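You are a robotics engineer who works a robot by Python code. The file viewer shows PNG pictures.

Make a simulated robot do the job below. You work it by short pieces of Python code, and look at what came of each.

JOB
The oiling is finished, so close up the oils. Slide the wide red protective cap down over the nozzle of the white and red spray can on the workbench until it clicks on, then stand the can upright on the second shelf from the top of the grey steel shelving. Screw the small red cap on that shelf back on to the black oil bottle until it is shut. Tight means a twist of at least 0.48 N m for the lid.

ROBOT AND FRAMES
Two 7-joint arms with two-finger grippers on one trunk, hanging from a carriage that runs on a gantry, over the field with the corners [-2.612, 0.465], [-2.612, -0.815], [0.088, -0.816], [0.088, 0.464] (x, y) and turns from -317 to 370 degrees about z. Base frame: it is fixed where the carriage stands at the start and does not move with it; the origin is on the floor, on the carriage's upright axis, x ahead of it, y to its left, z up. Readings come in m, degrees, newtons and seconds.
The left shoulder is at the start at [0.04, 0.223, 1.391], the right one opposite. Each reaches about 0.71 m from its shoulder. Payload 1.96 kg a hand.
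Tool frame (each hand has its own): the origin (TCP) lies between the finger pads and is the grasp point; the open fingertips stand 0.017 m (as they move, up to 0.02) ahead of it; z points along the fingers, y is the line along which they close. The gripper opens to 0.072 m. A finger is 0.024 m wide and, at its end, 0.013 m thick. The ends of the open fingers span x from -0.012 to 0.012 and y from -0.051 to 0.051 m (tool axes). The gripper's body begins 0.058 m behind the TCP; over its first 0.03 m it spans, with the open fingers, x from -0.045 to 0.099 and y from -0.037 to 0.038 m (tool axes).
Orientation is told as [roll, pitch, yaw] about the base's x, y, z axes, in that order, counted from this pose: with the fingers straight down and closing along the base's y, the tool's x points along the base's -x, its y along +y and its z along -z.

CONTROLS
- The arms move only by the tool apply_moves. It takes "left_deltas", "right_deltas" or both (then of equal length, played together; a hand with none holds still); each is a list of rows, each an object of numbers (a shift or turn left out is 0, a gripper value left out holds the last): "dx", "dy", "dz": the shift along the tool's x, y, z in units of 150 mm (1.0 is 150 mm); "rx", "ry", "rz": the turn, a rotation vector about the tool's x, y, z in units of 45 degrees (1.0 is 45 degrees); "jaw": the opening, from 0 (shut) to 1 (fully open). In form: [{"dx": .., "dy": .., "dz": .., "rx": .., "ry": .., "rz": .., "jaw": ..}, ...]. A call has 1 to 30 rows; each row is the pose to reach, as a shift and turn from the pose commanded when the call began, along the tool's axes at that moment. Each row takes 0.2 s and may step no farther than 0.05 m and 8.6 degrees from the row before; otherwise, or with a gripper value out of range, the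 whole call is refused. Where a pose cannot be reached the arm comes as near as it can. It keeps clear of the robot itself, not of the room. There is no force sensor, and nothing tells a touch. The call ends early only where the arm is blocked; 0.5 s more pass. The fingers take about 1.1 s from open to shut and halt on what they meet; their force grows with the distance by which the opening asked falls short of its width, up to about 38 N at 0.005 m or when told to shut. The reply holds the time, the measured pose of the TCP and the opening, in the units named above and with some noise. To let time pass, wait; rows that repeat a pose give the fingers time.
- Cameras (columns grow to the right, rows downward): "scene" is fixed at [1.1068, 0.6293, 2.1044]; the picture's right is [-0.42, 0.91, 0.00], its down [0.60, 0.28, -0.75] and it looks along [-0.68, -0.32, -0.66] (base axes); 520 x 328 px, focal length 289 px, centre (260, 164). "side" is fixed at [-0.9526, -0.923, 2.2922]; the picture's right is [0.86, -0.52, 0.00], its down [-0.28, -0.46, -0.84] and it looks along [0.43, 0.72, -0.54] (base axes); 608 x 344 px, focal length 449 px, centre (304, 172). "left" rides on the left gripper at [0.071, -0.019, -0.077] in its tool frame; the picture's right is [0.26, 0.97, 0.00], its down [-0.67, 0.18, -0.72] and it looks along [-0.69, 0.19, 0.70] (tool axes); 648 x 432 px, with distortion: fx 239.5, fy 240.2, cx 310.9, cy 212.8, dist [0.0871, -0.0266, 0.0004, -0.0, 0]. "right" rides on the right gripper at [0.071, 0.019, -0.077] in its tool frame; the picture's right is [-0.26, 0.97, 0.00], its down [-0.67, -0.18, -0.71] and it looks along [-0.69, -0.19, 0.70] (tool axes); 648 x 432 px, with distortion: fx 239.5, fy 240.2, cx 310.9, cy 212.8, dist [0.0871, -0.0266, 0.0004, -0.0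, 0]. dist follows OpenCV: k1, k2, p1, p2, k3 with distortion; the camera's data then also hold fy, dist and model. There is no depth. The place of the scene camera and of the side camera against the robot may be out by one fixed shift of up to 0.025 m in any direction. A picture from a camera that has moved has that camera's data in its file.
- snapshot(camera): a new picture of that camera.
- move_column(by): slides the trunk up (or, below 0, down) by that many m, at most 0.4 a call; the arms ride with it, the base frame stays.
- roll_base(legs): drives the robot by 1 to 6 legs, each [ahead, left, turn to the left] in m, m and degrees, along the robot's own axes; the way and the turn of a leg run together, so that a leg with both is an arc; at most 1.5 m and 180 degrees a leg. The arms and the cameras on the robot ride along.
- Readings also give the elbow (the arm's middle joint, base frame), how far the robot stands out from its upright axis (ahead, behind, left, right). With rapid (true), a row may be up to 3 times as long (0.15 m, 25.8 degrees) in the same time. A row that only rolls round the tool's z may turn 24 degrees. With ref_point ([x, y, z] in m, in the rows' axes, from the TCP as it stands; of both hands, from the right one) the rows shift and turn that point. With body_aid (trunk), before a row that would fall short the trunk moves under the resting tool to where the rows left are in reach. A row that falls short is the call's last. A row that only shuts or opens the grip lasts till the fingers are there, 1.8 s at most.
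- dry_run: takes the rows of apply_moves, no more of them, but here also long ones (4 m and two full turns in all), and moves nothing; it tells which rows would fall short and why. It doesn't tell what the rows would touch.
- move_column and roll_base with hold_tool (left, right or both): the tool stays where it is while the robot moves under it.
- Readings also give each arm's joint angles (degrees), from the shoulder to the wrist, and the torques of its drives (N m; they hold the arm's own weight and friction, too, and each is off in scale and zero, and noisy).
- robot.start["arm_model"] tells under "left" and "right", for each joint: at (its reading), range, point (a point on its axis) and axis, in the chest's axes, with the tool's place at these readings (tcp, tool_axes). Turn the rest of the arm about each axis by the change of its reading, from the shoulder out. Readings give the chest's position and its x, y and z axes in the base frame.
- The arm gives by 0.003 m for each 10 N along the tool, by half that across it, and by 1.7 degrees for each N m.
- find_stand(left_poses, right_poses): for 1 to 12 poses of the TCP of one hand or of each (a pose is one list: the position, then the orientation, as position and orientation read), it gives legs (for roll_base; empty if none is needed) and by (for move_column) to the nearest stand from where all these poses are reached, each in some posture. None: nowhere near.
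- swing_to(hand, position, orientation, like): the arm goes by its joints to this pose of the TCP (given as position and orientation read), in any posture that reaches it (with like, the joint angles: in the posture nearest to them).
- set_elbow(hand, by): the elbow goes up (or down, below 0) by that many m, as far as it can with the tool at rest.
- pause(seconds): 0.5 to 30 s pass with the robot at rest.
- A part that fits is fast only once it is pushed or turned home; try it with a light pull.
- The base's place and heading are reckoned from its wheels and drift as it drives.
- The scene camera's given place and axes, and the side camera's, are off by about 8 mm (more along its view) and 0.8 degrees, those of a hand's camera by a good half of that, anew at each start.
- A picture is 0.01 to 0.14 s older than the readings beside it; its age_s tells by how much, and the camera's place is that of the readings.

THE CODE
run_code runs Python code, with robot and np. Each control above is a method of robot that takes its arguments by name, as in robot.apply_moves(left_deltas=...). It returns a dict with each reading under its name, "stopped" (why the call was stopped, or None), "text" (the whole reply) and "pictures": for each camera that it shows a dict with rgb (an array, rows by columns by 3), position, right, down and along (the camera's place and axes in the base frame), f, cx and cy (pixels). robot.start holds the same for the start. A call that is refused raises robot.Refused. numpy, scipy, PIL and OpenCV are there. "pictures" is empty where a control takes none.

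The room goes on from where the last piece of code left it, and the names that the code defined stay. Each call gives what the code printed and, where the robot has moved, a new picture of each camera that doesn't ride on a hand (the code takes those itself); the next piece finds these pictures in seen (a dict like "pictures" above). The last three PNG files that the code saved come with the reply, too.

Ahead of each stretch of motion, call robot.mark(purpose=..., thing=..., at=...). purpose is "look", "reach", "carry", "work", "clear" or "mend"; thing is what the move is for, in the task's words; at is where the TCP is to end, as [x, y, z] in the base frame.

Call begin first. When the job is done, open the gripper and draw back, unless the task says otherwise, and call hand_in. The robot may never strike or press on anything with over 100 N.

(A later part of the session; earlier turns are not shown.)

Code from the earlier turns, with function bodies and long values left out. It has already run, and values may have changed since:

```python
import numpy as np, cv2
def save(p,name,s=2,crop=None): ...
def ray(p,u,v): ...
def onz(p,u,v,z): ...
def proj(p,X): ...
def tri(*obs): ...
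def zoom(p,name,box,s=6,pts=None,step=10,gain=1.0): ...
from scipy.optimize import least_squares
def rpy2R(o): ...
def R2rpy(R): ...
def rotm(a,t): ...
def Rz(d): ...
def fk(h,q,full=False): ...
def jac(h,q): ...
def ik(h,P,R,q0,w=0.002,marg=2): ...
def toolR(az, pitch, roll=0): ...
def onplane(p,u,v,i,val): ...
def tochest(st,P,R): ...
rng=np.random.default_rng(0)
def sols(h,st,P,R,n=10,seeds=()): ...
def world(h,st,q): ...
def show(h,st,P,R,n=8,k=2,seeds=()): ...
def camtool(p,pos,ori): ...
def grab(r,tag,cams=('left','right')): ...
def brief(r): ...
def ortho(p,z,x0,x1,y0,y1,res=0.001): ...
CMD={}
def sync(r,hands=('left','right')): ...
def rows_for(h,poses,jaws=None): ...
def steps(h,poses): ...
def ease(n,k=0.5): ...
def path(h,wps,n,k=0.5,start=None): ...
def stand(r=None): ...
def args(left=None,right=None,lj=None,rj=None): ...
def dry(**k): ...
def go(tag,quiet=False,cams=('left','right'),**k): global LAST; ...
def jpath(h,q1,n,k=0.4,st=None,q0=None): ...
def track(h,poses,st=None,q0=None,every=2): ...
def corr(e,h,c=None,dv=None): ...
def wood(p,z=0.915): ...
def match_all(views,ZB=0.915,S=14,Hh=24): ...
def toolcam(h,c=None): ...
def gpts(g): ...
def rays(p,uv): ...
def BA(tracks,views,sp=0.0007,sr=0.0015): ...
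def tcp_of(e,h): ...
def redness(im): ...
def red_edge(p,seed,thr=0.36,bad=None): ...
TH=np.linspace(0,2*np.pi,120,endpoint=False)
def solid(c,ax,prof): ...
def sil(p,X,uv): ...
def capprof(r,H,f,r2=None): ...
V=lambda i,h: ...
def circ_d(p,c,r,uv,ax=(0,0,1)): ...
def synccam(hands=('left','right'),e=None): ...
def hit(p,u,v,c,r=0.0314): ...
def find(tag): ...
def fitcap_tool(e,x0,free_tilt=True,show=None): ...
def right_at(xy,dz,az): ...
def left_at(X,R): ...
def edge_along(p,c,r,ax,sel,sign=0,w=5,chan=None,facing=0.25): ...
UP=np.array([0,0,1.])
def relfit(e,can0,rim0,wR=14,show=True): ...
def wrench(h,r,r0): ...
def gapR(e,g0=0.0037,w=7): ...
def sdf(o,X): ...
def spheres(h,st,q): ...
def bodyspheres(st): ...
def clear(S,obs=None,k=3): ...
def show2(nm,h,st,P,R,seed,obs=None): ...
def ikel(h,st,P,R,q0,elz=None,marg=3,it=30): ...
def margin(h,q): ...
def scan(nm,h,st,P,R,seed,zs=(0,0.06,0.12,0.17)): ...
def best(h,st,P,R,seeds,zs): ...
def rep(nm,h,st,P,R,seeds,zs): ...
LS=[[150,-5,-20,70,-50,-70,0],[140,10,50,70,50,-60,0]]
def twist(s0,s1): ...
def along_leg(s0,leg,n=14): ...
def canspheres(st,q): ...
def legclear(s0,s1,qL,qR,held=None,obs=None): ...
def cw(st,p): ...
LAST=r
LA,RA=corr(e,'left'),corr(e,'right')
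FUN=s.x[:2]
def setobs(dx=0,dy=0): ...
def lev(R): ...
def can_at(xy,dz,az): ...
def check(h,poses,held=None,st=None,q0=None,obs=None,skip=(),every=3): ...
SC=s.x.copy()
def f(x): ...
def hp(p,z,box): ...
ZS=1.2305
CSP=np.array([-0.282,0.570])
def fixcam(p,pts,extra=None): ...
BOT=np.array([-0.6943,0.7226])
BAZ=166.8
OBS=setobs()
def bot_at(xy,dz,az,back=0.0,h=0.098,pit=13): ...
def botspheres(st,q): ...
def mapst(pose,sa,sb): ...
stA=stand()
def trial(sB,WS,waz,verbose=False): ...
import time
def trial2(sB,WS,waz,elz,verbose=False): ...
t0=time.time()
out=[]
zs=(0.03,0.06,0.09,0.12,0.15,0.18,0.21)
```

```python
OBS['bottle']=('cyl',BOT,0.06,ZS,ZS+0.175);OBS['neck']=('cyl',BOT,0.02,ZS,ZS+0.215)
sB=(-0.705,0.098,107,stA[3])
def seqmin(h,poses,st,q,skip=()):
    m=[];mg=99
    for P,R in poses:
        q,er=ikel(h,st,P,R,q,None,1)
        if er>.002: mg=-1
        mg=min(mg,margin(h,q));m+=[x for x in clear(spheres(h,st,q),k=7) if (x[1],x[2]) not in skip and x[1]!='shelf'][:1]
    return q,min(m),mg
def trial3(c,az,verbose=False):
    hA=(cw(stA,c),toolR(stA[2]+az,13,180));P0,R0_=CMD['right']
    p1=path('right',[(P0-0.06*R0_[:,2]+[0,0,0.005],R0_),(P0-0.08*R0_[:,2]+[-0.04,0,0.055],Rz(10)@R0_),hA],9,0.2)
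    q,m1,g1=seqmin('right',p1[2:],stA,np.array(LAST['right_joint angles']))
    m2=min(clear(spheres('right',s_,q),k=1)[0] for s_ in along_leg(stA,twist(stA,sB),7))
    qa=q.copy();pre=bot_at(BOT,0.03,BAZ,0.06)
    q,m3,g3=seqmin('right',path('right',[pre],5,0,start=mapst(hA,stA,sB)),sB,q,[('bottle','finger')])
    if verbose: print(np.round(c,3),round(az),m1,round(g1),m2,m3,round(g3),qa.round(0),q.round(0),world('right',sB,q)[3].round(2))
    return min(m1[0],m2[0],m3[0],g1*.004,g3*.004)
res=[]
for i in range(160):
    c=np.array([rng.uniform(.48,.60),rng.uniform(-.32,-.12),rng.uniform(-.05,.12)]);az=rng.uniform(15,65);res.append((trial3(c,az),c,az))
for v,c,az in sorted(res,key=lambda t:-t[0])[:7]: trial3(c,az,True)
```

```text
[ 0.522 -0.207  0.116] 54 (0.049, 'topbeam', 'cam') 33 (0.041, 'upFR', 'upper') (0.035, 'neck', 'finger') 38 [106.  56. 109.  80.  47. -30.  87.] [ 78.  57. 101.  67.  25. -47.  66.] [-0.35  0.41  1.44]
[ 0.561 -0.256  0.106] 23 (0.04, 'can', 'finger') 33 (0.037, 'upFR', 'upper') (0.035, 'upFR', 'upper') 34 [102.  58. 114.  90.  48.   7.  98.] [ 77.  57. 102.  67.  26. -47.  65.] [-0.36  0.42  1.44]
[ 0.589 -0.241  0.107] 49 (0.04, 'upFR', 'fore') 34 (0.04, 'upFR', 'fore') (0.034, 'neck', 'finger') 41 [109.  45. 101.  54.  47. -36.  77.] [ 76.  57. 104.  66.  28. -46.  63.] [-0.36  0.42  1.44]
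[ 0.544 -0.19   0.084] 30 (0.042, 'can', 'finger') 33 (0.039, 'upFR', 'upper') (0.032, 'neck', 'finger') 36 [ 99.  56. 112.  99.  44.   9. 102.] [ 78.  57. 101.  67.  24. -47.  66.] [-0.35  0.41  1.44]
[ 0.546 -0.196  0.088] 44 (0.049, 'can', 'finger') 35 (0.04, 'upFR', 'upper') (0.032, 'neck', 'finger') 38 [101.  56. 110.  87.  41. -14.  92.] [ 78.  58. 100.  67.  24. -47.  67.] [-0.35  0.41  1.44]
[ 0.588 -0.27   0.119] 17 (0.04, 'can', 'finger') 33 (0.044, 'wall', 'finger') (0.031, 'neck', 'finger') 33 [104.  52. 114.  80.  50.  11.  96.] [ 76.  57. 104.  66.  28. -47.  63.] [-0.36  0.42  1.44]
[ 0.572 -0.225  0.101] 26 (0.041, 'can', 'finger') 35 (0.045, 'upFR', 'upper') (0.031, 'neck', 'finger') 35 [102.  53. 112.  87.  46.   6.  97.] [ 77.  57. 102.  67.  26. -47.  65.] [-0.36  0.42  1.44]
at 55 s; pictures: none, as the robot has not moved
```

```python
for c,az in [((0.53,-0.25,0.0),50),((0.54,-0.255,-0.01),50),((0.53,-0.25,-0.02),48),((0.54,-0.25,0.01),52),((0.55,-0.26,0.0),47)]: trial3(np.array(c),az,True)
qL=np.array(LAST['left_joint angles'])
for c,az,pit in [((0.365,0.16,0),-20,74),((0.36,0.09,-0.04),-20,80),((0.35,0.07,-0.05),-15,82)]:
    P,R=cw(stA,c),toolR(stA[2]+az,pit);q=qL
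    for p_ in path('left',[(P,R)],4): q,er=ikel('left',stA,*p_,q,None,1)
    print(c,q.round(0),world('left',sB,q)[-1].round(3),world('left',sB,q)[3].round(3),min(clear(spheres('left',s_,q),k=1)[0] for s_ in along_leg(stA,twist(stA,sB),7)))
    check('left',path('left',[(np.r_[SC[:2],ZS+0.08],toolR(110,90)),(np.r_[SC[:2],ZS+0.02],toolR(110,90))],6,start=mapst((P,R),stA,sB)),st=sB,q0=q,skip=[('shelf','finger')],every=5)
```

```text
[ 0.53 -0.25  0.  ] 50 (0.043, 'upFR', 'wrist') 34 (0.014, 'upFR', 'upper') (0.028, 'upFR', 'upper') 47 [ 92.  68. 101.  89.  27. -27.  84.] [ 81.  58.  94.  68.  18. -48.  70.] [-0.35  0.41  1.44]
[ 0.54  -0.255 -0.01 ] 50 (0.037, 'upFR', 'wrist') 35 (0.016, 'upFR', 'upper') (0.033, 'upFR', 'upper') 48 [ 92.  66. 100.  86.  26. -29.  82.] [ 81.  58.  94.  68.  18. -48.  71.] [-0.35  0.41  1.44]
[ 0.53 -0.25 -0.02] 48 (0.047, 'upFR', 'wrist') 34 (0.012, 'upFR', 'upper') (0.025, 'upFR', 'upper') 48 [ 90.  69.  99.  92.  23. -24.  84.] [ 82.  58.  93.  68.  17. -48.  71.] [-0.35  0.41  1.45]
[ 0.54 -0.25  0.01] 52 (0.037, 'upFR', 'fore') 35 (0.021, 'upFR', 'upper') (0.038, 'upFR', 'upper') 47 [ 94.  64. 101.  83.  30. -32.  82.] [ 81.  58.  95.  68.  19. -48.  70.] [-0.35  0.41  1.44]
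[ 0.55 -0.26  0.  ] 47 (0.038, 'upFR', 'fore') 36 (0.019, 'upFR', 'upper') (0.036, 'upFR', 'upper') 47 [ 92.  65. 101.  84.  28. -26.  83.] [ 81.  58.  95.  68.  18. -48.  70.] [-0.35  0.41  1.44]
(0.365, 0.16, 0) [159.  31.  54. 112.  62. -41. -31.] [-0.965  0.4    1.468] [-1.068  0.134  1.681] (0.036, 'upFL', 'finger')
0 [-0.939  0.414  1.447] [154.  25.  56. 110.  60. -40. -23.] el [-1.05  0.16  1.68] [(0.056, 'topbeam', 'fore'), (0.063, 'upFL', 'finger')] 
5 [-0.863  0.454  1.25 ] [120.   2.  53.  94.  53. -27.   4.] el [-0.99  0.3   1.58] [(0.043, 'upFL', 'upper'), (0.046, 'jug', 'wrist')] 
(0.36, 0.09, -0.04) [149.  18.  59. 109.  58. -41. -19.] [-0.896  0.416  1.428] [-1.027  0.189  1.68 ] (0.065, 'topbeam', 'fore')
0 [-0.887  0.426  1.411] [146.  15.  59. 106.  58. -40. -15.] el [-1.02  0.21  1.67] [(0.074, 'topbeam', 'fore'), (0.089, 'upFL', 'fore')] 
5 [-0.863  0.454  1.25 ] [119.   2.  53.  94.  53. -27.   4.] el [-0.99  0.3   1.58] [(0.042, 'upFL', 'upper'), (0.046, 'jug', 'wrist')] 
(0.35, 0.07, -0.05) [148.  14.  62. 108.  59. -41. -11.] [-0.874  0.412  1.418] [-1.013  0.202  1.679] (0.072, 'topbeam', 'fore')
0 [-0.871  0.424  1.399] [144.  12.  61. 105.  58. -40.  -8.] el [-1.01  0.22  1.67] [(0.079, 'topbeam', 'fore'), (0.085, 'jug', 'finger')] 
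5 [-0.863  0.454  1.25 ] [120.   2.  53.  94.  52. -27.   4.] el [-0.99  0.3   1.58] [(0.043, 'upFL', 'upper'), (0.046, 'jug', 'wrist')]
at 55 s; pictures: none, as the robot has not moved
```

```python
sB=(-0.712,0.098,107,stA[3]);WS=np.array([-0.875,0.445]);WAZ=168
P0,R0_=CMD['right']
prel=[(P0+[0,0,0.002],R0_)]*3+path('right',[(P0-0.045*R0_[:,2]+[0,0,0.004],R0_),(P0-0.085*R0_[:,2]+[-0.025,0,0.04],Rz(8)@R0_)],6,0.5)
q1=check('right',prel,skip=[('shelf','hand')],every=2)
for elz in (0.05,0.07,0.09):
    hA=(cw(stA,(0.54,-0.25,-0.005)),toolR(stA[2]+50,13,180))
    qa,er=ikel('right',stA,*hA,[108,60,55,85,-10,-30,95],elz);print(elz,qa.round(0),world('right',stA,qa)[3].round(2),world('right',sB,qa)[-1].round(3))
    print(' swing',min(clear(spheres('right',stA,q1+(qa-q1)*t),k=1)[0] for t in np.linspace(0,1,10)))
    print(' leg',min(clear(spheres('right',s_,qa),k=1)[0] for s_ in along_leg(stA,twist(stA,sB),9)))
    g=bot_at(BOT,0,BAZ);pre=bot_at(BOT,0.03,BAZ,0.06)
    q,m,mg=seqmin('right',path('right',[pre,g],8,0,start=mapst(hA,stA,sB)),sB,qa,[('bottle','finger'),('bottle','hand'),('bottle','cam'),('neck','cam')]);print(' grasp',m,mg,q.round(0))
    sk=[(a,b) for a in('bottle','neck') for b in('finger','hand','cam','wrist')]+[('jug','finger')]
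    q,m,mg=seqmin('right',path('right',[bot_at(BOT,0.10,BAZ),bot_at(BOT+[-0.015,-0.04],0.195,BAZ),bot_at(WS+[0.01,0.03],0.195,WAZ),bot_at(WS,0.1,WAZ),bot_at(WS,0,WAZ)],14,0.2,start=g),sB,q,sk);print(' carry',m,mg,q.round(0))
```

```text
0 [-0.285  0.565  1.308] [ 72.  50.  89.  65. -12.  44.  92.] el [-0.29  0.15  1.41] [(-0.002, 'can', 'finger'), (0.046, 'upFR', 'fore')] 
2 [-0.285  0.565  1.308] [ 72.  50.  89.  65. -12.  44.  92.] el [-0.29  0.15  1.41] [(-0.002, 'can', 'finger'), (0.046, 'upFR', 'fore')] 
4 [-0.298  0.534  1.312] [ 72.  56.  87.  79. -15.  51.  90.] el [-0.27  0.14  1.41] [(0.008, 'can', 'finger'), (0.06, 'upFR', 'hand')] 
6 [-0.323  0.503  1.333] [ 73.  63.  87.  94. -16.  55.  86.] el [-0.25  0.11  1.43] [(0.031, 'can', 'finger'), (0.067, 'upFR', 'hand')] 
8 [-0.345  0.489  1.358] [ 75.  67.  89. 102. -12.  56.  86.] el [-0.24  0.1   1.43] [(0.045, 'can', 'finger'), (0.077, 'upFR', 'finger')] 
0.05 [117.  64.  61.  88.   5. -31.  96.] [-0.25  0.1   1.52] [-0.631  0.687  1.463]
 swing (0.034, 'can', 'finger')
 leg (0.026, 'upFR', 'upper')
 grasp (0.013, 'neck', 'finger') 40.32905571897908 [ 88.  47.  66.  60. -16. -45.  93.]
 carry (0.04, 'jug', 'hand') 12.36578451605493 [ 96.  37.  56. 127. -20.  26.  81.]
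0.07 [127.  61.  45.  88.  -6. -31. 103.] [-0.25  0.1   1.54] [-0.631  0.687  1.463]
 swing (0.035, 'can', 'finger')
 leg (0.032, 'upFR', 'upper')
 grasp (0.013, 'neck', 'finger') 38.31505504222918 [ 91.  45.  56.  58. -27. -43. 102.]
 carry (0.04, 'jug', 'hand') 12.449635504274738 [104.  32.  45. 127. -28.  27.  84.]
0.09 [133.  56.  31.  87. -18. -30. 110.] [-0.26  0.11  1.56] [-0.631  0.687  1.463]
 swing (0.037, 'can', 'finger')
 leg (0.031, 'upFR', 'fore')
 grasp (0.013, 'neck', 'finger') 35.62556947842415 [ 92.  42.  48.  56. -37. -42. 109.]
 carry (0.04, 'jug', 'hand') 12.61201029429347 [110.  26.  36. 126. -36.  28.  87.]
at 55 s; pictures: none, as the robot has not moved
```

```python
prel=[(P0,R0_)]+path('right',[(P0-0.045*R0_[:,2]+[0,0,0.004],R0_),(P0-0.085*R0_[:,2]+[-0.025,0,0.04],Rz(8)@R0_)],7,0.6)
pl=[CMD['left']]+path('left',[(cw(stA,(0.355,0.08,-0.045)),toolR(stA[2]-18,80))],7,0.8)
robot.mark(purpose='clear',thing='spray can',at=[float(v) for v in prel[-1][0]])
e=go('canrel',left=pl,right=prel,rj=[1]*8)
pR=corr(e,'right')
zoom(pR,'a.png',(100,0,648,400),2,step=20,pts=proj(pR,solid(np.r_[CSP,ZS],UP,[(0,.0314),(.1253,.0314),(.129,.0316),(.1738,.028)])))
save(e['left'],'b.png',2)
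```

```text
stopped : None
time : 57.6
left_position : [-0.7865, 0.2535, 1.4225]
left_orientation : [0.1, -10.3, 75.9]
left_finger_gap : 0.072
left_joint angles : [149.0, 17.2, 60.6, 110.6, 57.1, -39.1, -14.1]
left_joint torques : [12.88, 1.79, 2.9, -3.51, -0.12, 0.29, -0.09]
left_elbow : [-0.9705, 0.0706, 1.6853]
right_position : [-0.3457, 0.4873, 1.359]
right_orientation : [1.8, 81.9, -105.0]
right_finger_gap : 0.0717
right_joint angles : [73.1, 66.7, 91.2, 102.6, -12.3, 56.2, 84.7]
right_joint torques : [11.22, 2.44, 6.04, 1.32, -1.67, -0.09, 0.02]
right_elbow : [-0.2442, 0.1043, 1.4336]
robot x, y, heading : [-0.681, -0.0964, 94.2]
chest position : [-0.6793, -0.0938, 1.4697]
left meas-cmd mm [ 0.1 -0.9 -0.2] deg [ 0.31  0.02 -0.21]
right meas-cmd mm [-0.5 -1.3  1.3] deg [-0.05 -0.05  0.2 ]
at 58 s; pictures: scene, side, a.png, b.png
```

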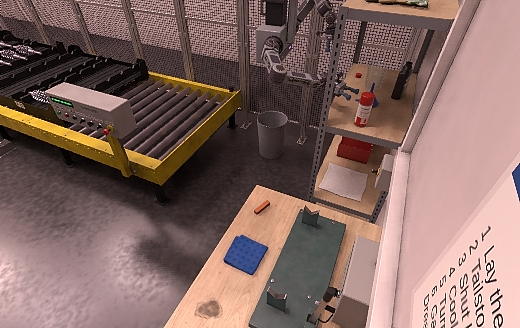

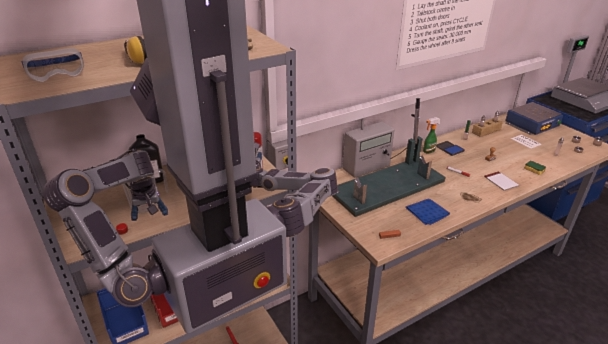

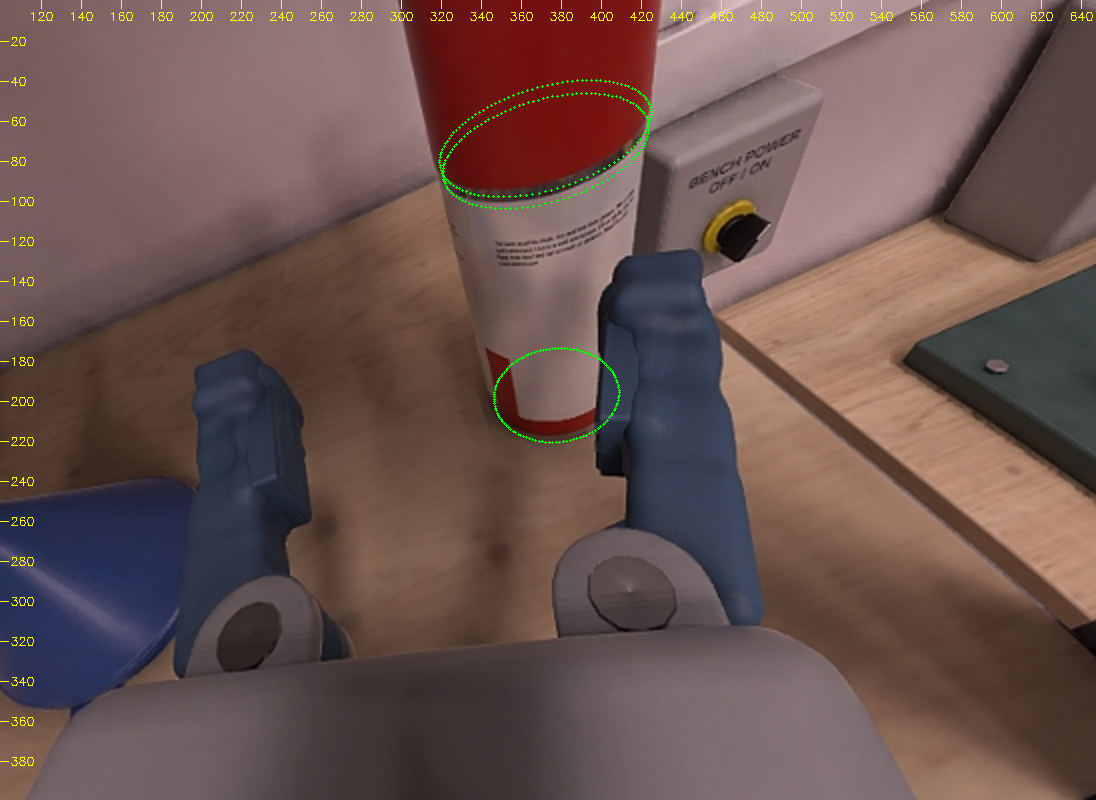

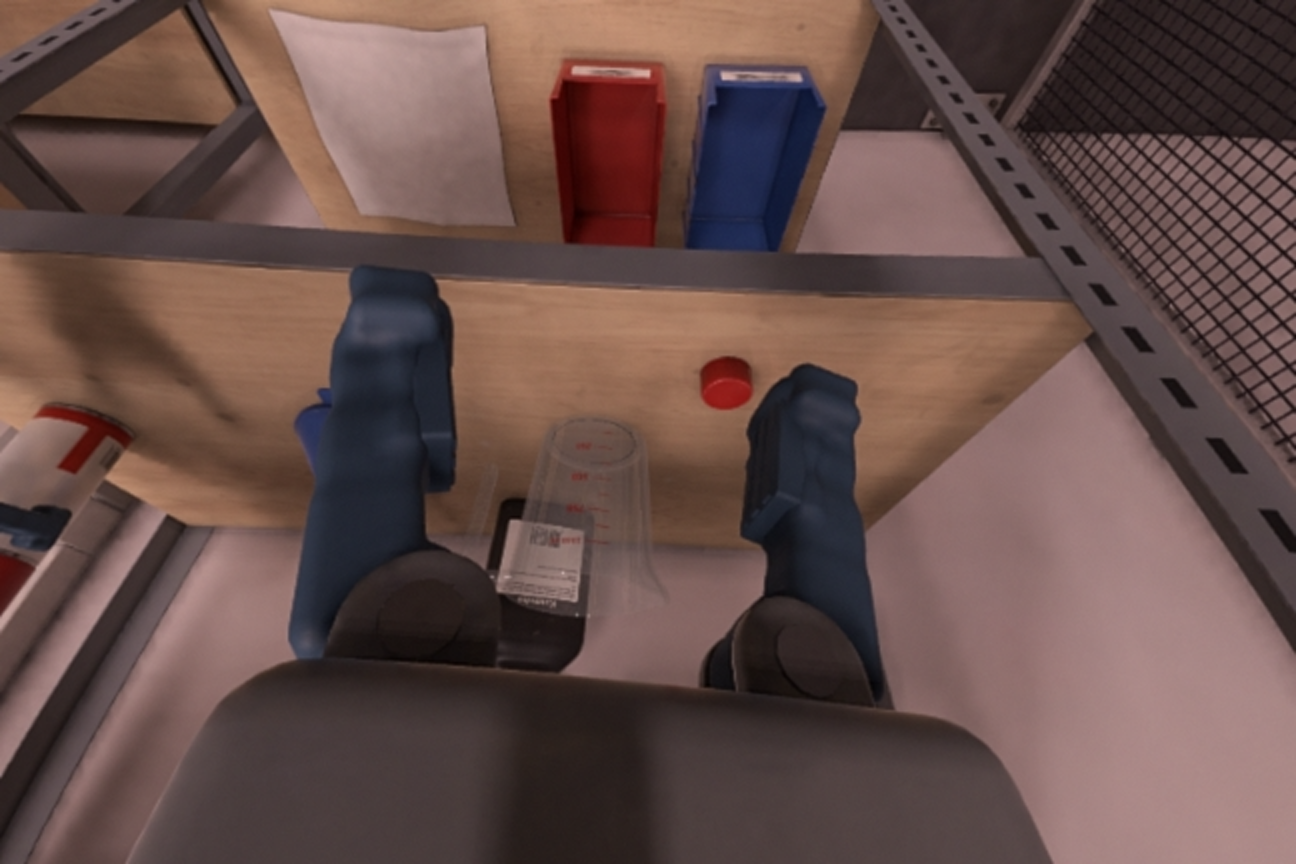

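```python
stA=stand();sB=(-0.712,0.098,107,stA[3])
hA=(cw(stA,(0.54,-0.25,-0.003)),toolR(stA[2]+50,13,180))
qa,er=ikel('right',stA,*hA,[127,61,45,88,-6,-31,103],0.07);q1=np.array(LAST['right_joint angles'])
for t in np.linspace(0,1,8):
    q=q1+(qa-q1)*t;print(world('right',stA,q)[-1].round(3),clear(spheres('right',stA,q),k=2))
robot.mark(purpose='reach',thing='black oil bottle',at=[float(v) for v in bot_at(BOT,0,BAZ)[0]])
r=robot.swing_to(hand='right',position=[float(v) for v in hA[0]],orientation=[float(v) for v in R2rpy(hA[1])],like=[float(v) for v in qa]);LAST=r;brief(r)
e=grab(r,'between');CMD['right']=hA
s0=(*r['robot x, y, heading'],stA[3]);print(s0,stand())
legclear(stand(),sB,np.array(r['left_joint angles']),np.array(r['right_joint angles']))
save(e['right'],'a.png',2)
```

```text
[-0.344  0.487  1.359] [(0.046, 'can', 'finger'), (0.076, 'upFR', 'finger')]
[-0.375  0.504  1.38 ] [(0.036, 'can', 'finger'), (0.09, 'upFR', 'fore')]
[-0.405  0.513  1.399] [(0.049, 'can', 'finger'), (0.082, 'upFR', 'fore')]
[-0.43   0.514  1.416] [(0.072, 'can', 'finger'), (0.074, 'upFR', 'fore')]
[-0.45   0.509  1.431] [(0.066, 'upFR', 'fore'), (0.094, 'spout', 'finger')]
[-0.464  0.498  1.444] [(0.057, 'upFR', 'fore'), (0.11, 'spout', 'finger')]
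[-0.47   0.483  1.456] [(0.049, 'upFR', 'fore'), (0.124, 'spout', 'finger')]
[-0.469  0.463  1.467] [(0.04, 'upFR', 'wrist'), (0.136, 'spout', 'finger')]
stopped : None
time : 59.5
left_position : [-0.7867, 0.2535, 1.4226]
left_orientation : [0.0, -10.3, 75.9]
left_finger_gap : 0.072
left_joint angles : [149.4, 17.2, 60.5, 110.3, 57.1, -39.7, -14.4]
left_joint torques : [12.23, 1.17, 2.79, -3.64, -0.04, 0.31, -0.04]
left_elbow : [-0.9673, 0.0658, 1.6793]
right_position : [-0.4686, 0.4632, 1.4672]
right_orientation : [-0.4, 77.2, -36.4]
right_finger_gap : 0.0717
right_joint angles : [126.1, 61.6, 47.6, 87.7, -3.7, -30.9, 101.9]
right_joint torques : [10.97, -5.57, 6.07, -2.5, -1.89, 0.13, 0.05]
right_elbow : [-0.2522, 0.1005, 1.5354]
robot x, y, heading : [-0.681, -0.0964, 94.2]
chest position : [-0.6805, -0.0942, 1.467]
(-0.681, -0.0964, 94.2, 1.4697) (-0.6805, -0.0942, np.float64(94.12888782983181), 1.467)
[ 1.9500e-01 -4.0000e-03  1.2871e+01] {'L': ((0.071, 'topbeam', 'fore'), array([-7.10e-01,  1.00e-01,  1.07e+02])), 'R': ((0.029, 'upFR', 'upper'), array([-7.0000e-01,  7.0000e-02,  1.0502e+02])), 'B': ((0.04, 'topbeam', 'head'), array([-7.10e-01,  1.00e-01,  1.07e+02]))}
at 60 s; pictures: scene, side, a.png
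```

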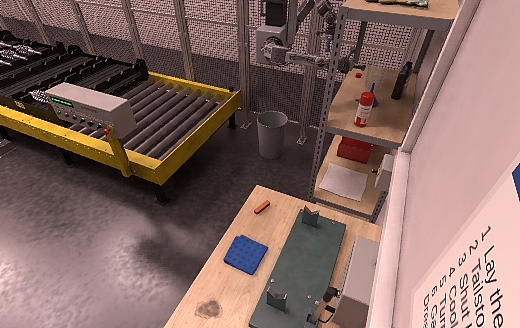

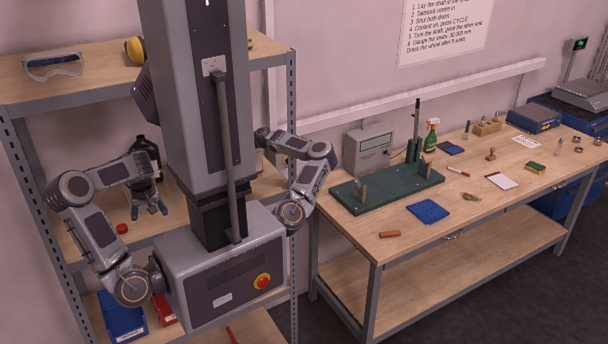

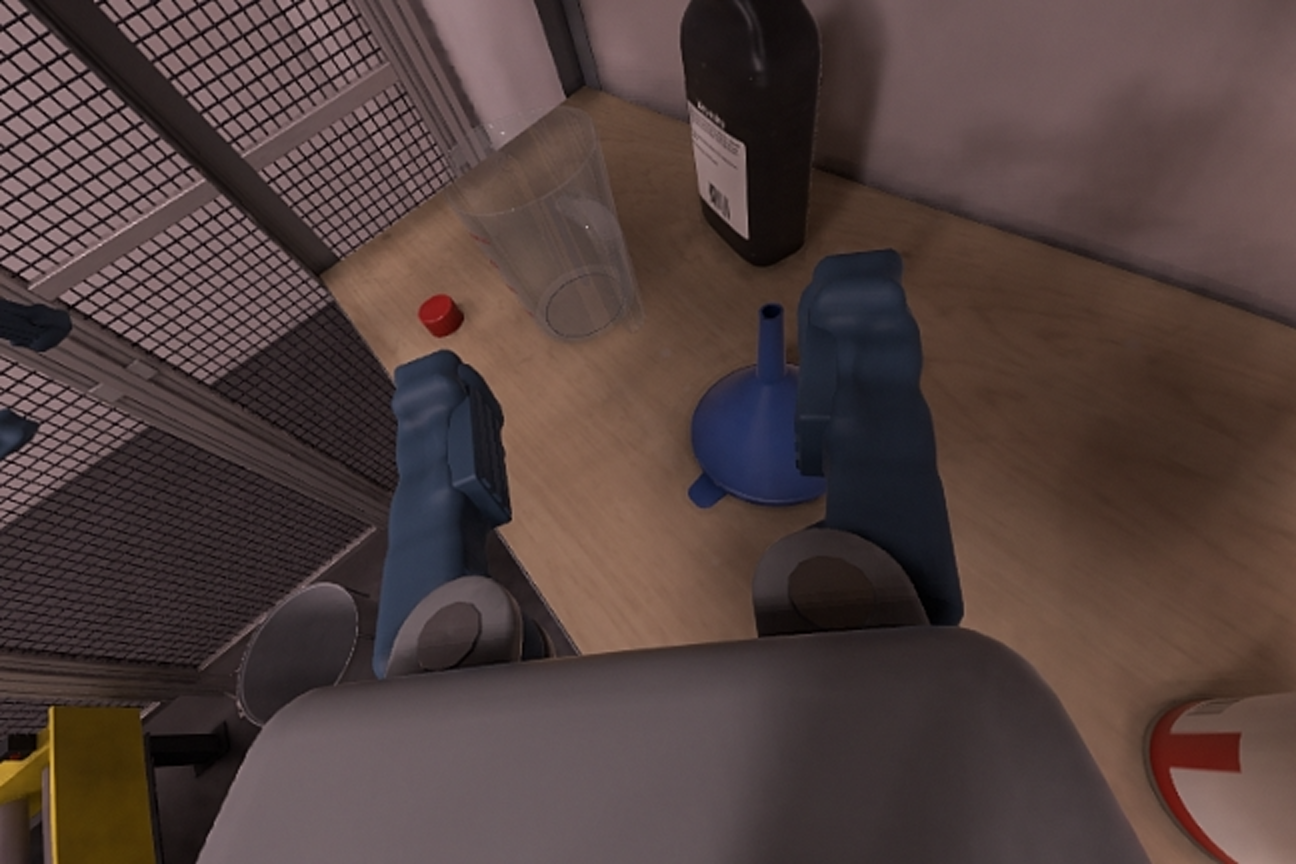

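```python
sB=(-0.716,0.096,107,stA[3])
r=robot.roll_base(legs=[twist(stand(),sB)]);LAST=r;brief(r);e=grab(r,'B');synccam()
save(e['right'],'a.png',2);save(e['left'],'b.png',2)
```

```text
stopped : None
time : 61.4
left_position : [-0.8951, 0.4082, 1.4223]
left_orientation : [-0.2, -10.3, 88.7]
left_finger_gap : 0.072
left_joint angles : [149.4, 17.2, 60.5, 110.3, 57.1, -39.6, -14.4]
left_joint torques : [12.85, 1.15, 2.84, -3.83, -0.04, 0.27, -0.09]
left_elbow : [-1.0337, 0.1861, 1.6815]
right_position : [-0.6333, 0.6841, 1.466]
right_orientation : [-0.6, 77.1, -23.8]
right_finger_gap : 0.0717
right_joint angles : [126.0, 61.6, 47.6, 87.6, -3.7, -31.0, 102.0]
right_joint torques : [11.81, -4.8, 5.77, -2.03, -1.91, 0.2, -0.02]
right_elbow : [-0.3421, 0.3812, 1.5338]
robot x, y, heading : [-0.7105, 0.0959, 107.0]
chest position : [-0.7149, 0.0941, 1.4664]
at 61 s; pictures: scene, side, a.png, b.png
```

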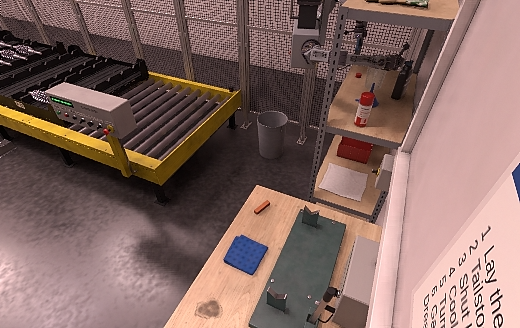

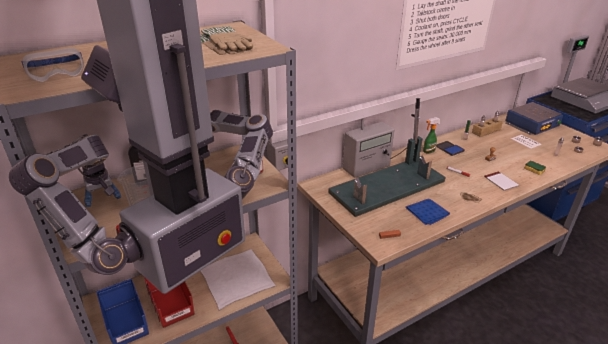

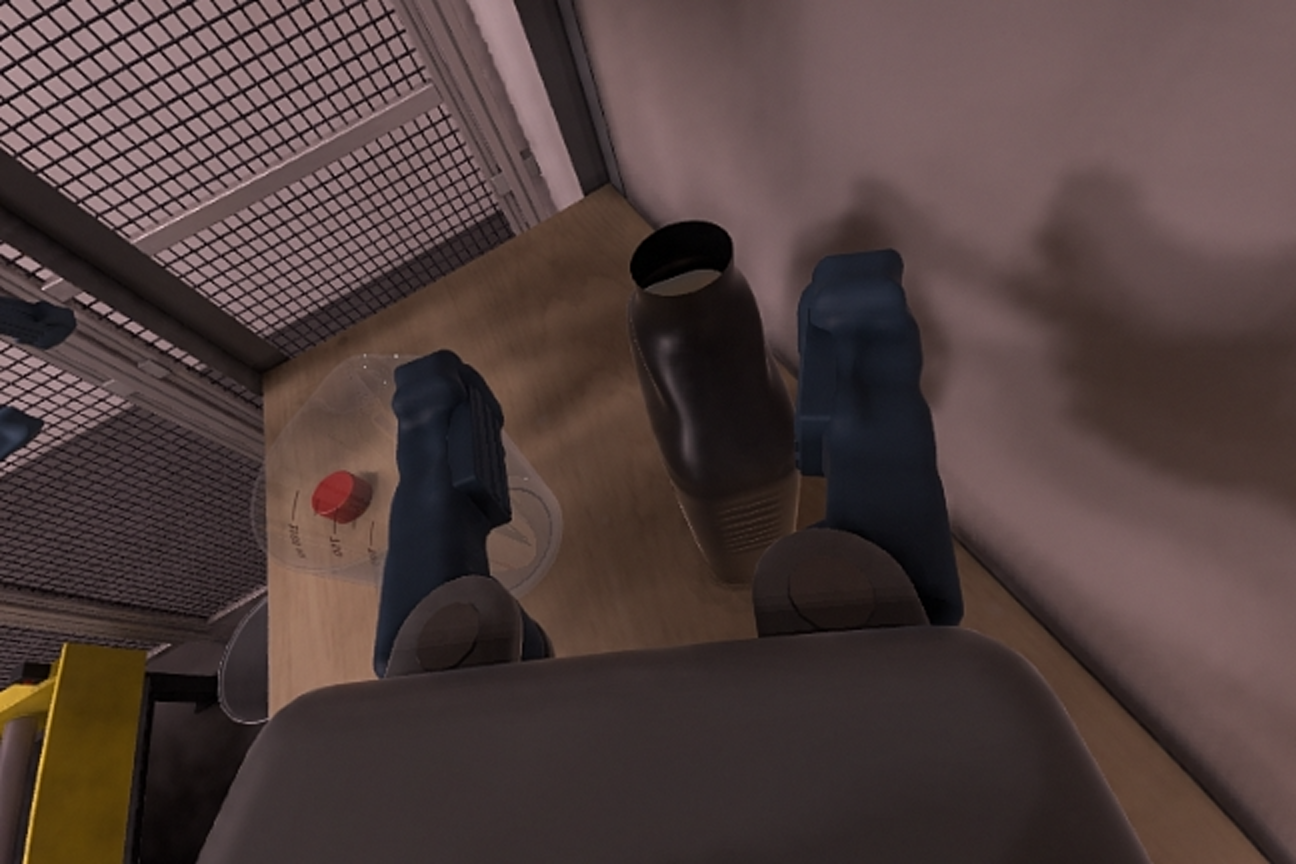

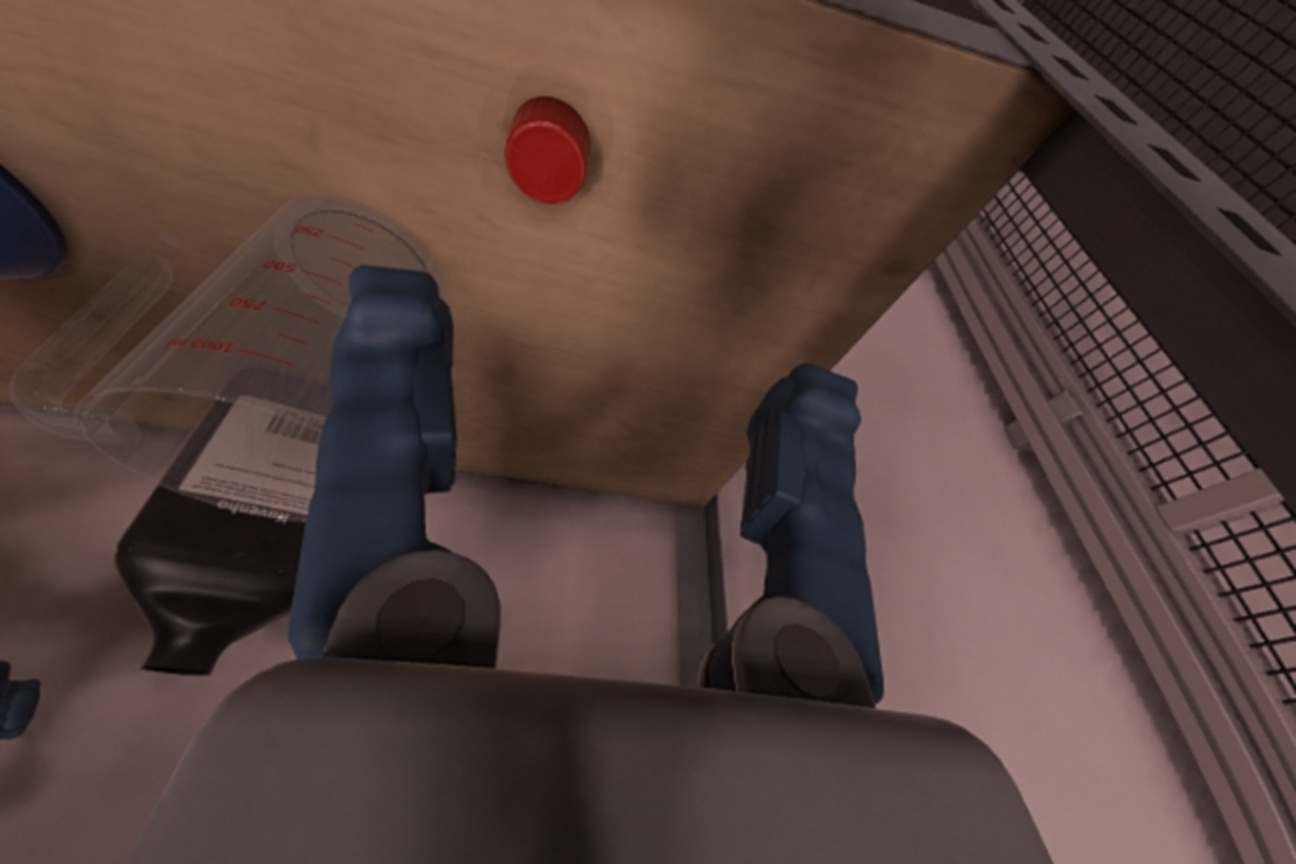

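```python
LB,RB=corr(e,'left'),corr(e,'right');RW=corr(find('between'),'right')
zoom(RB,'a.png',(295,100,415,305),6,gain=2.2)
zoom(LB,'b.png',(45,170,175,345),7,gain=2.2)
zoom(RW,'c.png',(325,0,425,145),8,gain=2.2)
```

```text
at 61 s; pictures: a.png, b.png, c.png
```

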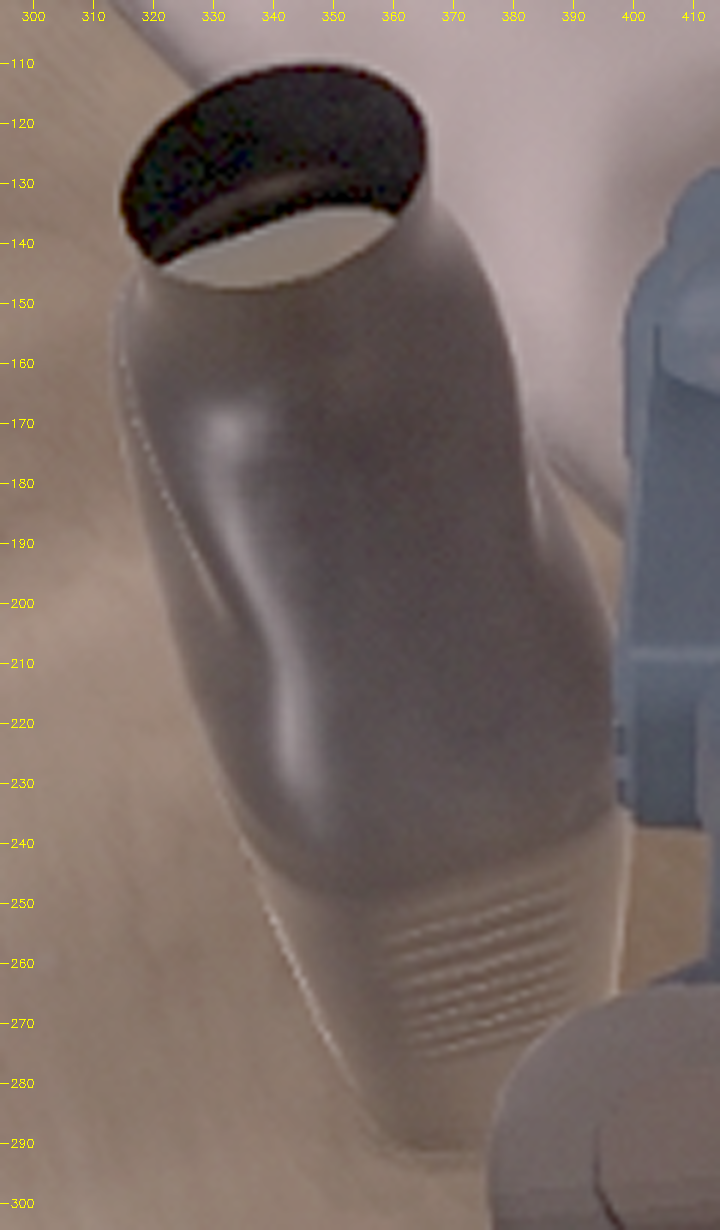

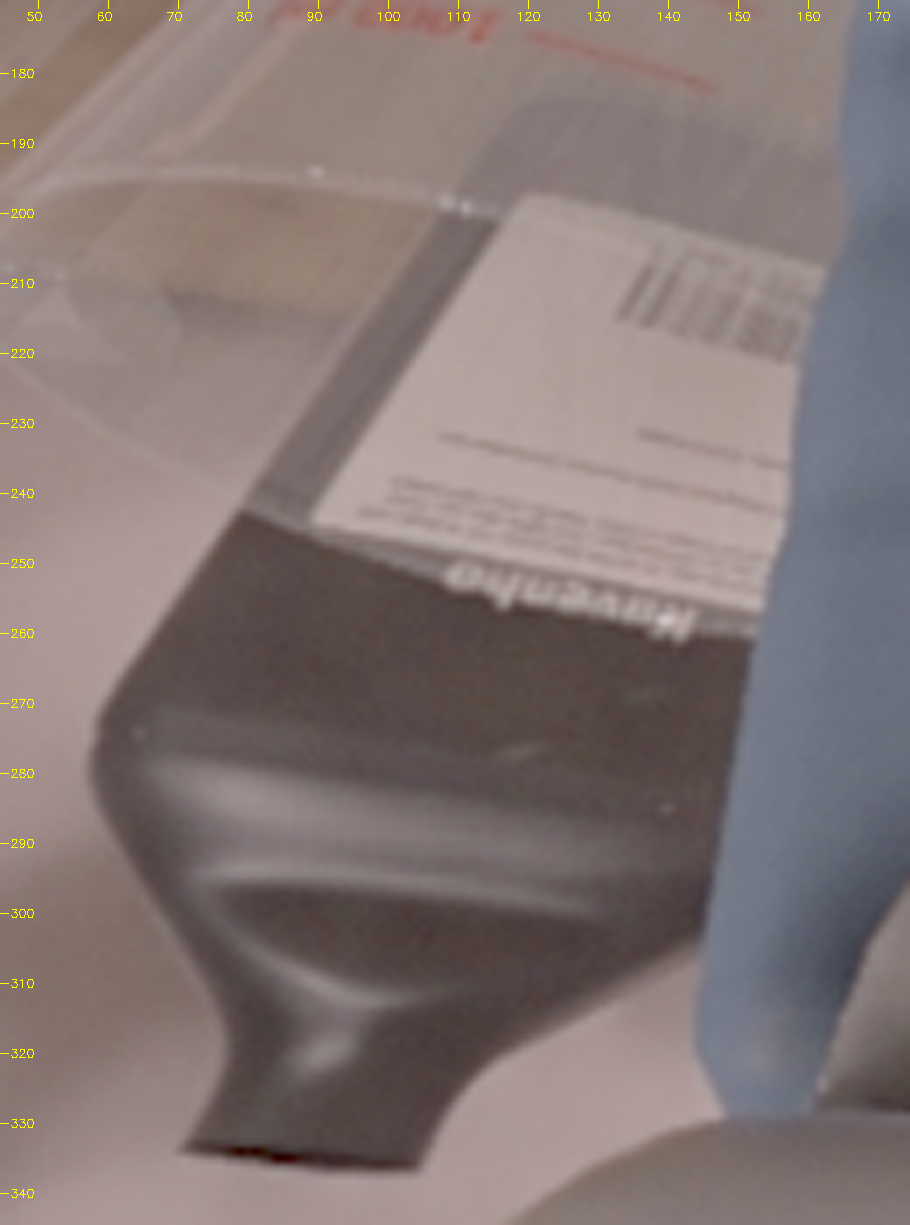

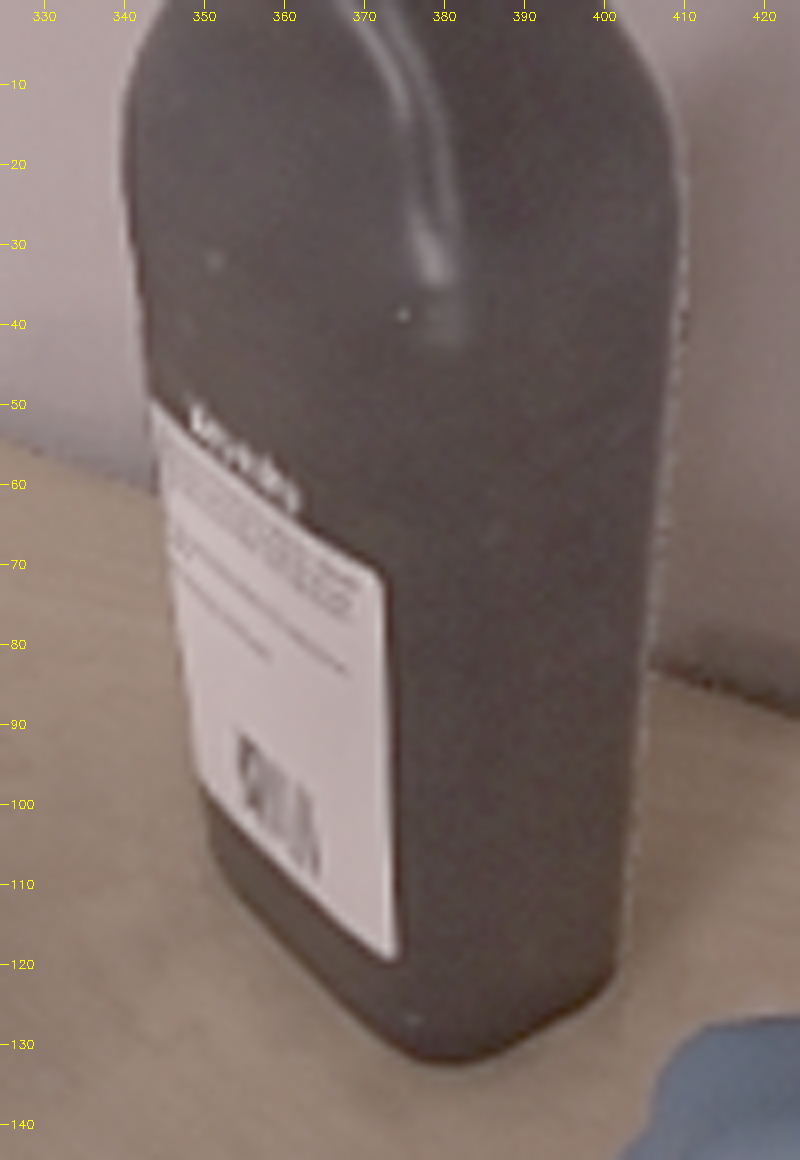

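```python
def f(x):
    c=x[:3];return np.r_[circ_d(RB,c,x[3],[(314.7,133),(320,121.5),(331,113.3),(346,110),(359,112.5),(365.5,122),(362.5,133),(352,142.5),(334,147.7),(321,144)]),sil(LB,solid(c,UP,[(0,x[3]),(-0.01,x[3])]),[(70,334),(87,335.8),(104.3,337)]),
      sil(LB,solid(c,UP,[(0,x[3]),(-0.01,x[3])]),[(73.5,328),(106.5,331)])]
s=least_squares(f,[-.694,.722,1.4425,.016],x_scale=.001);print('neck',s.x.round(4),s.fun.round(1));NK=s.x.copy()
obs=[(LB,red_edge(LB,(274,78),0.33)[:,:2]),(RB,red_edge(RB,(170,248),0.30)[:,:2])]
def f(x): return np.concatenate([sil(p,solid(x[:3],UP,capprof(x[3],x[4],0.0015)),uv) for p,uv in obs])
s=least_squares(f,SC,loss='soft_l1',f_scale=0.3,x_scale=.001);print('small cap',s.x.round(4),np.median(np.abs(s.fun)));SCB=s.x.copy();dAB=SCB[:2]-SC[:2];print('frame shift',dAB)
def shiftp(p,d):
    q=dict(p);q['position']=p['position']+np.r_[d,0];return q
def body(x,hs,sc=None):
    cx,cy,yaw,a,b,n_=x[:6];c,s_=np.cos(TH),np.sin(TH);u=a*np.sign(c)*np.abs(c)**(2/n_);v=b*np.sign(s_)*np.abs(s_)**(2/n_)
    Q=Rz(yaw)[:2,:2];return np.concatenate([np.c_[(np.stack([u-k*np.sign(u)*np.abs(u)/a,v-k*np.sign(v)*np.abs(v)/b],1))@Q.T+[cx,cy],np.full(len(u),ZS+h)] for h,k in hs])
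HS=[(0,0.003),(0.005,0),(0.152,0)]
def f(x):
    d=x[6:8];B=body(x,HS);A_=lambda p:shiftp(p,d)
    return np.r_[sil(A_(RW),B,[(341,33),(343.3,50),(347,82),(350.5,104),(409.5,38),(407,68),(403.5,105),(358,116.5),(369,127.5),(380,133),(391,128.5),(400,123)]),
      sil(A_(RA),B,[(476,5),(467,42),(478,55.5),(497,60),(520,64.3),(540,65.5),(555,61.5),(571,50),(583,25),(594,2)]),
      sil(A_(LA),B,[(223,247),(218,266),(270.5,260),(277,222),(250,210.5),(268,214)])*0.7,
      sil(LB,B,[(78.5,243),(68,258),(60,270),(95,218),(125,183.5)]),
      sil(RB,B,[(330,228),(339,250),(348,270),(356,285),(399.3,245),(397.3,264),(365,291.5)]),
      (x[:2]-NK[:2])/0.001,(d-dAB)/0.0015]
s=least_squares(f,np.r_[NK[:2],-13.2,.057,.025,4,dAB],x_scale=[.001,.001,1,.001,.001,.3,.001,.001]);print('body',s.x.round(4),s.fun.round(1));BF=s.x.copy()
zoom(RB,'a.png',(295,100,415,305),6,gain=2.2,pts=proj(RB,np.r_[body(BF,HS),solid(NK[:3],UP,[(0,NK[3])])]))
```

```text
neck [-0.6928  0.7243  1.4411  0.0168] [-0.1 -0.5 -0.2 -0.5 -0.  -0.2  0.   0.4  0.8  0.2  1.5  0.7  1.7 -1.8
  0.5]
small cap [-0.8624  0.4555  1.2298  0.0191  0.0228] 0.2567515626371315
frame shift [0.00025312 0.00134537]
body [-6.92800e-01  7.23900e-01 -1.41097e+01  5.64000e-02  2.85000e-02
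  4.30500e+00 -2.00000e-04  1.10000e-03] [ 1.4  1.2  1.5  0.8 -1.3 -1.1 -1.2  1.1  1.4  0.2 -1.2 -0.8 -1.3 -0.8
 -2.7 -2.2 -2.4 -2.5 -0.1  1.6  1.1  1.1 -0.2 -0.4  0.3  0.4 -0.  -0.2
 -0.4 -0.3 -0.5  0.3 -1.5  0.2  0.8  0.6  0.2  0.5  0.2  0.8  0.  -0.4
 -0.3 -0.1]
at 61 s; pictures: a.png
```

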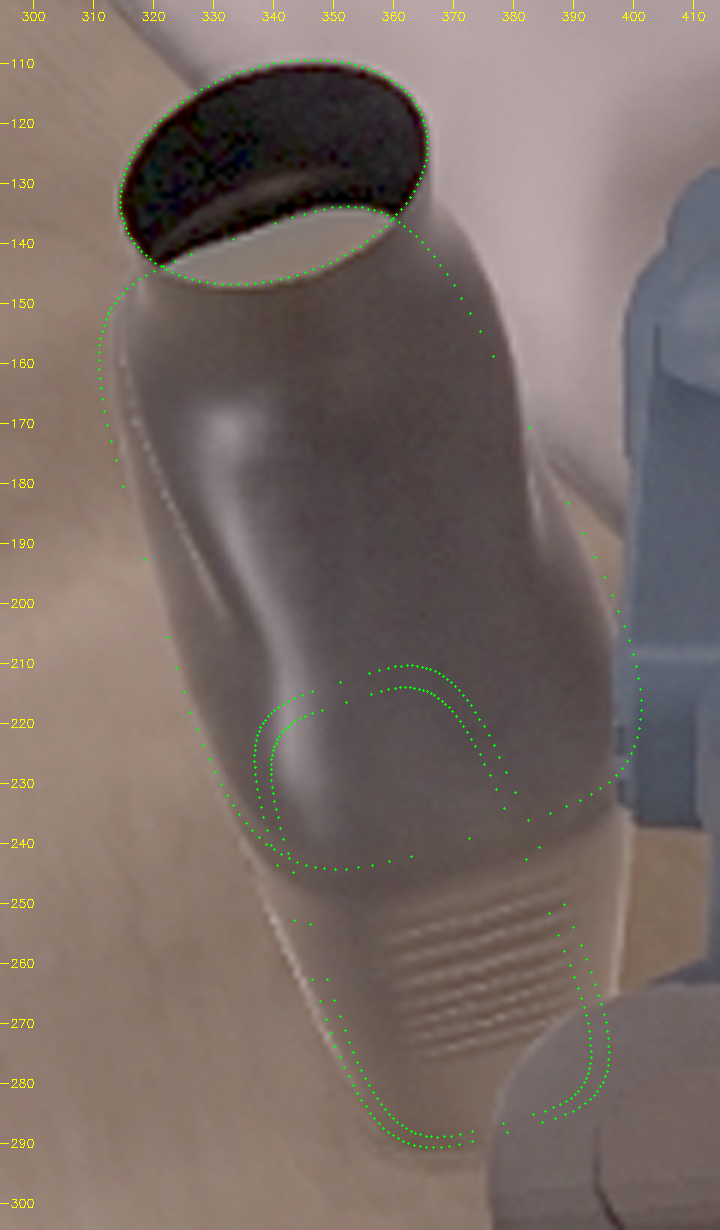

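```python
BOT=np.array([-0.6928,0.7241]);BAZ=166.2;FUN=FUN+[0,0.001]
OBS['bottle']=('cyl',BOT,0.028,ZS,ZS+0.19);OBS['neck']=('cyl',BOT,0.018,ZS,ZS+0.212)
db=np.array([np.cos(np.radians(BAZ)),np.sin(np.radians(BAZ))])
OBS['bottleR']=('cyl',BOT-0.03*db,0.029,ZS,ZS+0.17);OBS['bottleL']=('cyl',BOT+0.03*db,0.029,ZS,ZS+0.17)
for k in('funnel','funnel2','spout'): OBS[k]=(OBS[k][0],FUN,*OBS[k][2:])
sB=stand();print(sB)
pr=path('right',[bot_at(BOT,0.11,BAZ-1,0.045),bot_at(BOT,0.05,BAZ,0.045),bot_at(BOT,0.010,BAZ,0.038)],11,0.7)
q=check('right',pr+path('right',[bot_at(BOT,0,BAZ)],3,start=pr[-1]),every=2)
RLs=toolR(100,90);PSg=np.r_[SCB[:2],ZS+0.0235]
pl=path('left',[(PSg+[-0.005,-0.008,0.10],RLs),(PSg+[0,0,0.045],RLs)],11,0.7)
check('left',pl+[(PSg,RLs)],skip=[('shelf','finger')])
dry(left=pl,right=pr)
```

```text
(-0.7149, 0.0941, np.float64(107.03237781309855), 1.4664)
0 [-0.633  0.688  1.463] [124.  61.  48.  85.  -5. -33. 102.] el [-0.34  0.39  1.53] [(0.042, 'neck', 'finger'), (0.046, 'bottle', 'finger')] 
2 [-0.628  0.702  1.45 ] [117.  57.  50.  75. -11. -42. 103.] el [-0.36  0.4   1.52] [(0.04, 'bottleR', 'finger'), (0.041, 'bottle', 'finger')] 
4 [-0.626  0.707  1.424] [110.  55.  53.  69. -16. -47. 102.] el [-0.37  0.41  1.51] [(0.02, 'bottleR', 'finger'), (0.034, 'bottle', 'finger')] 
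6 [-0.626  0.707  1.385] [102.  54.  54.  66. -20. -47. 101.] el [-0.37  0.42  1.49] [(0.011, 'bottleR', 'finger'), (0.034, 'bottle', 'finger')] 
8 [-0.629  0.709  1.355] [ 97.  53.  56.  64. -23. -47. 100.] el [-0.38  0.42  1.47] [(0.009, 'bottleR', 'finger'), (0.032, 'bottle', 'finger')] 
10 [-0.633  0.709  1.338] [ 93.  51.  57.  62. -25. -47.  99.] el [-0.39  0.43  1.46] [(0.007, 'bottleR', 'finger'), (0.029, 'bottle', 'finger')] 
12 [-0.659  0.716  1.331] [ 91.  47.  58.  59. -24. -45. 100.] el [-0.4   0.44  1.45] [(0.001, 'bottleR', 'finger'), (0.01, 'bottle', 'finger')] 
13 [-0.669  0.718  1.328] [ 90.  45.  59.  57. -24. -44. 100.] el [-0.41  0.44  1.45] [(-0.001, 'bottleR', 'finger'), (0.005, 'bottle', 'finger')] 
0 [-0.894  0.413  1.419] [148.  16.  60. 109.  57. -40. -14.] el [-1.03  0.19  1.68] [(0.073, 'topbeam', 'fore'), (0.094, 'upFL', 'fore')] 
3 [-0.878  0.433  1.39 ] [142.   9.  59. 100.  57. -42. -11.] el [-1.    0.23  1.66] [(0.081, 'jug', 'finger'), (0.083, 'topbeam', 'fore')] 
6 [-0.866  0.45   1.344] [133.   2.  56.  92.  56. -42.  -7.] el [-0.99  0.26  1.63] [(0.056, 'jug', 'hand'), (0.073, 'upFL', 'upper')] 
9 [-0.863  0.455  1.305] [128.   1.  54.  92.  54. -37.  -6.] el [-0.98  0.28  1.61] [(0.049, 'jug', 'hand'), (0.06, 'upFL', 'upper')] 
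11 [-0.862  0.456  1.254] [121.  -1.  52.  92.  51. -30.  -5.] el [-0.98  0.3   1.59] [(0.045, 'jug', 'wrist'), (0.047, 'upFL', 'upper')] 
left 11 max step [0.017 3.145]
right 11 max step [0.0198 2.8413]
every row is in reach
at 61 s; pictures: scene, side
```

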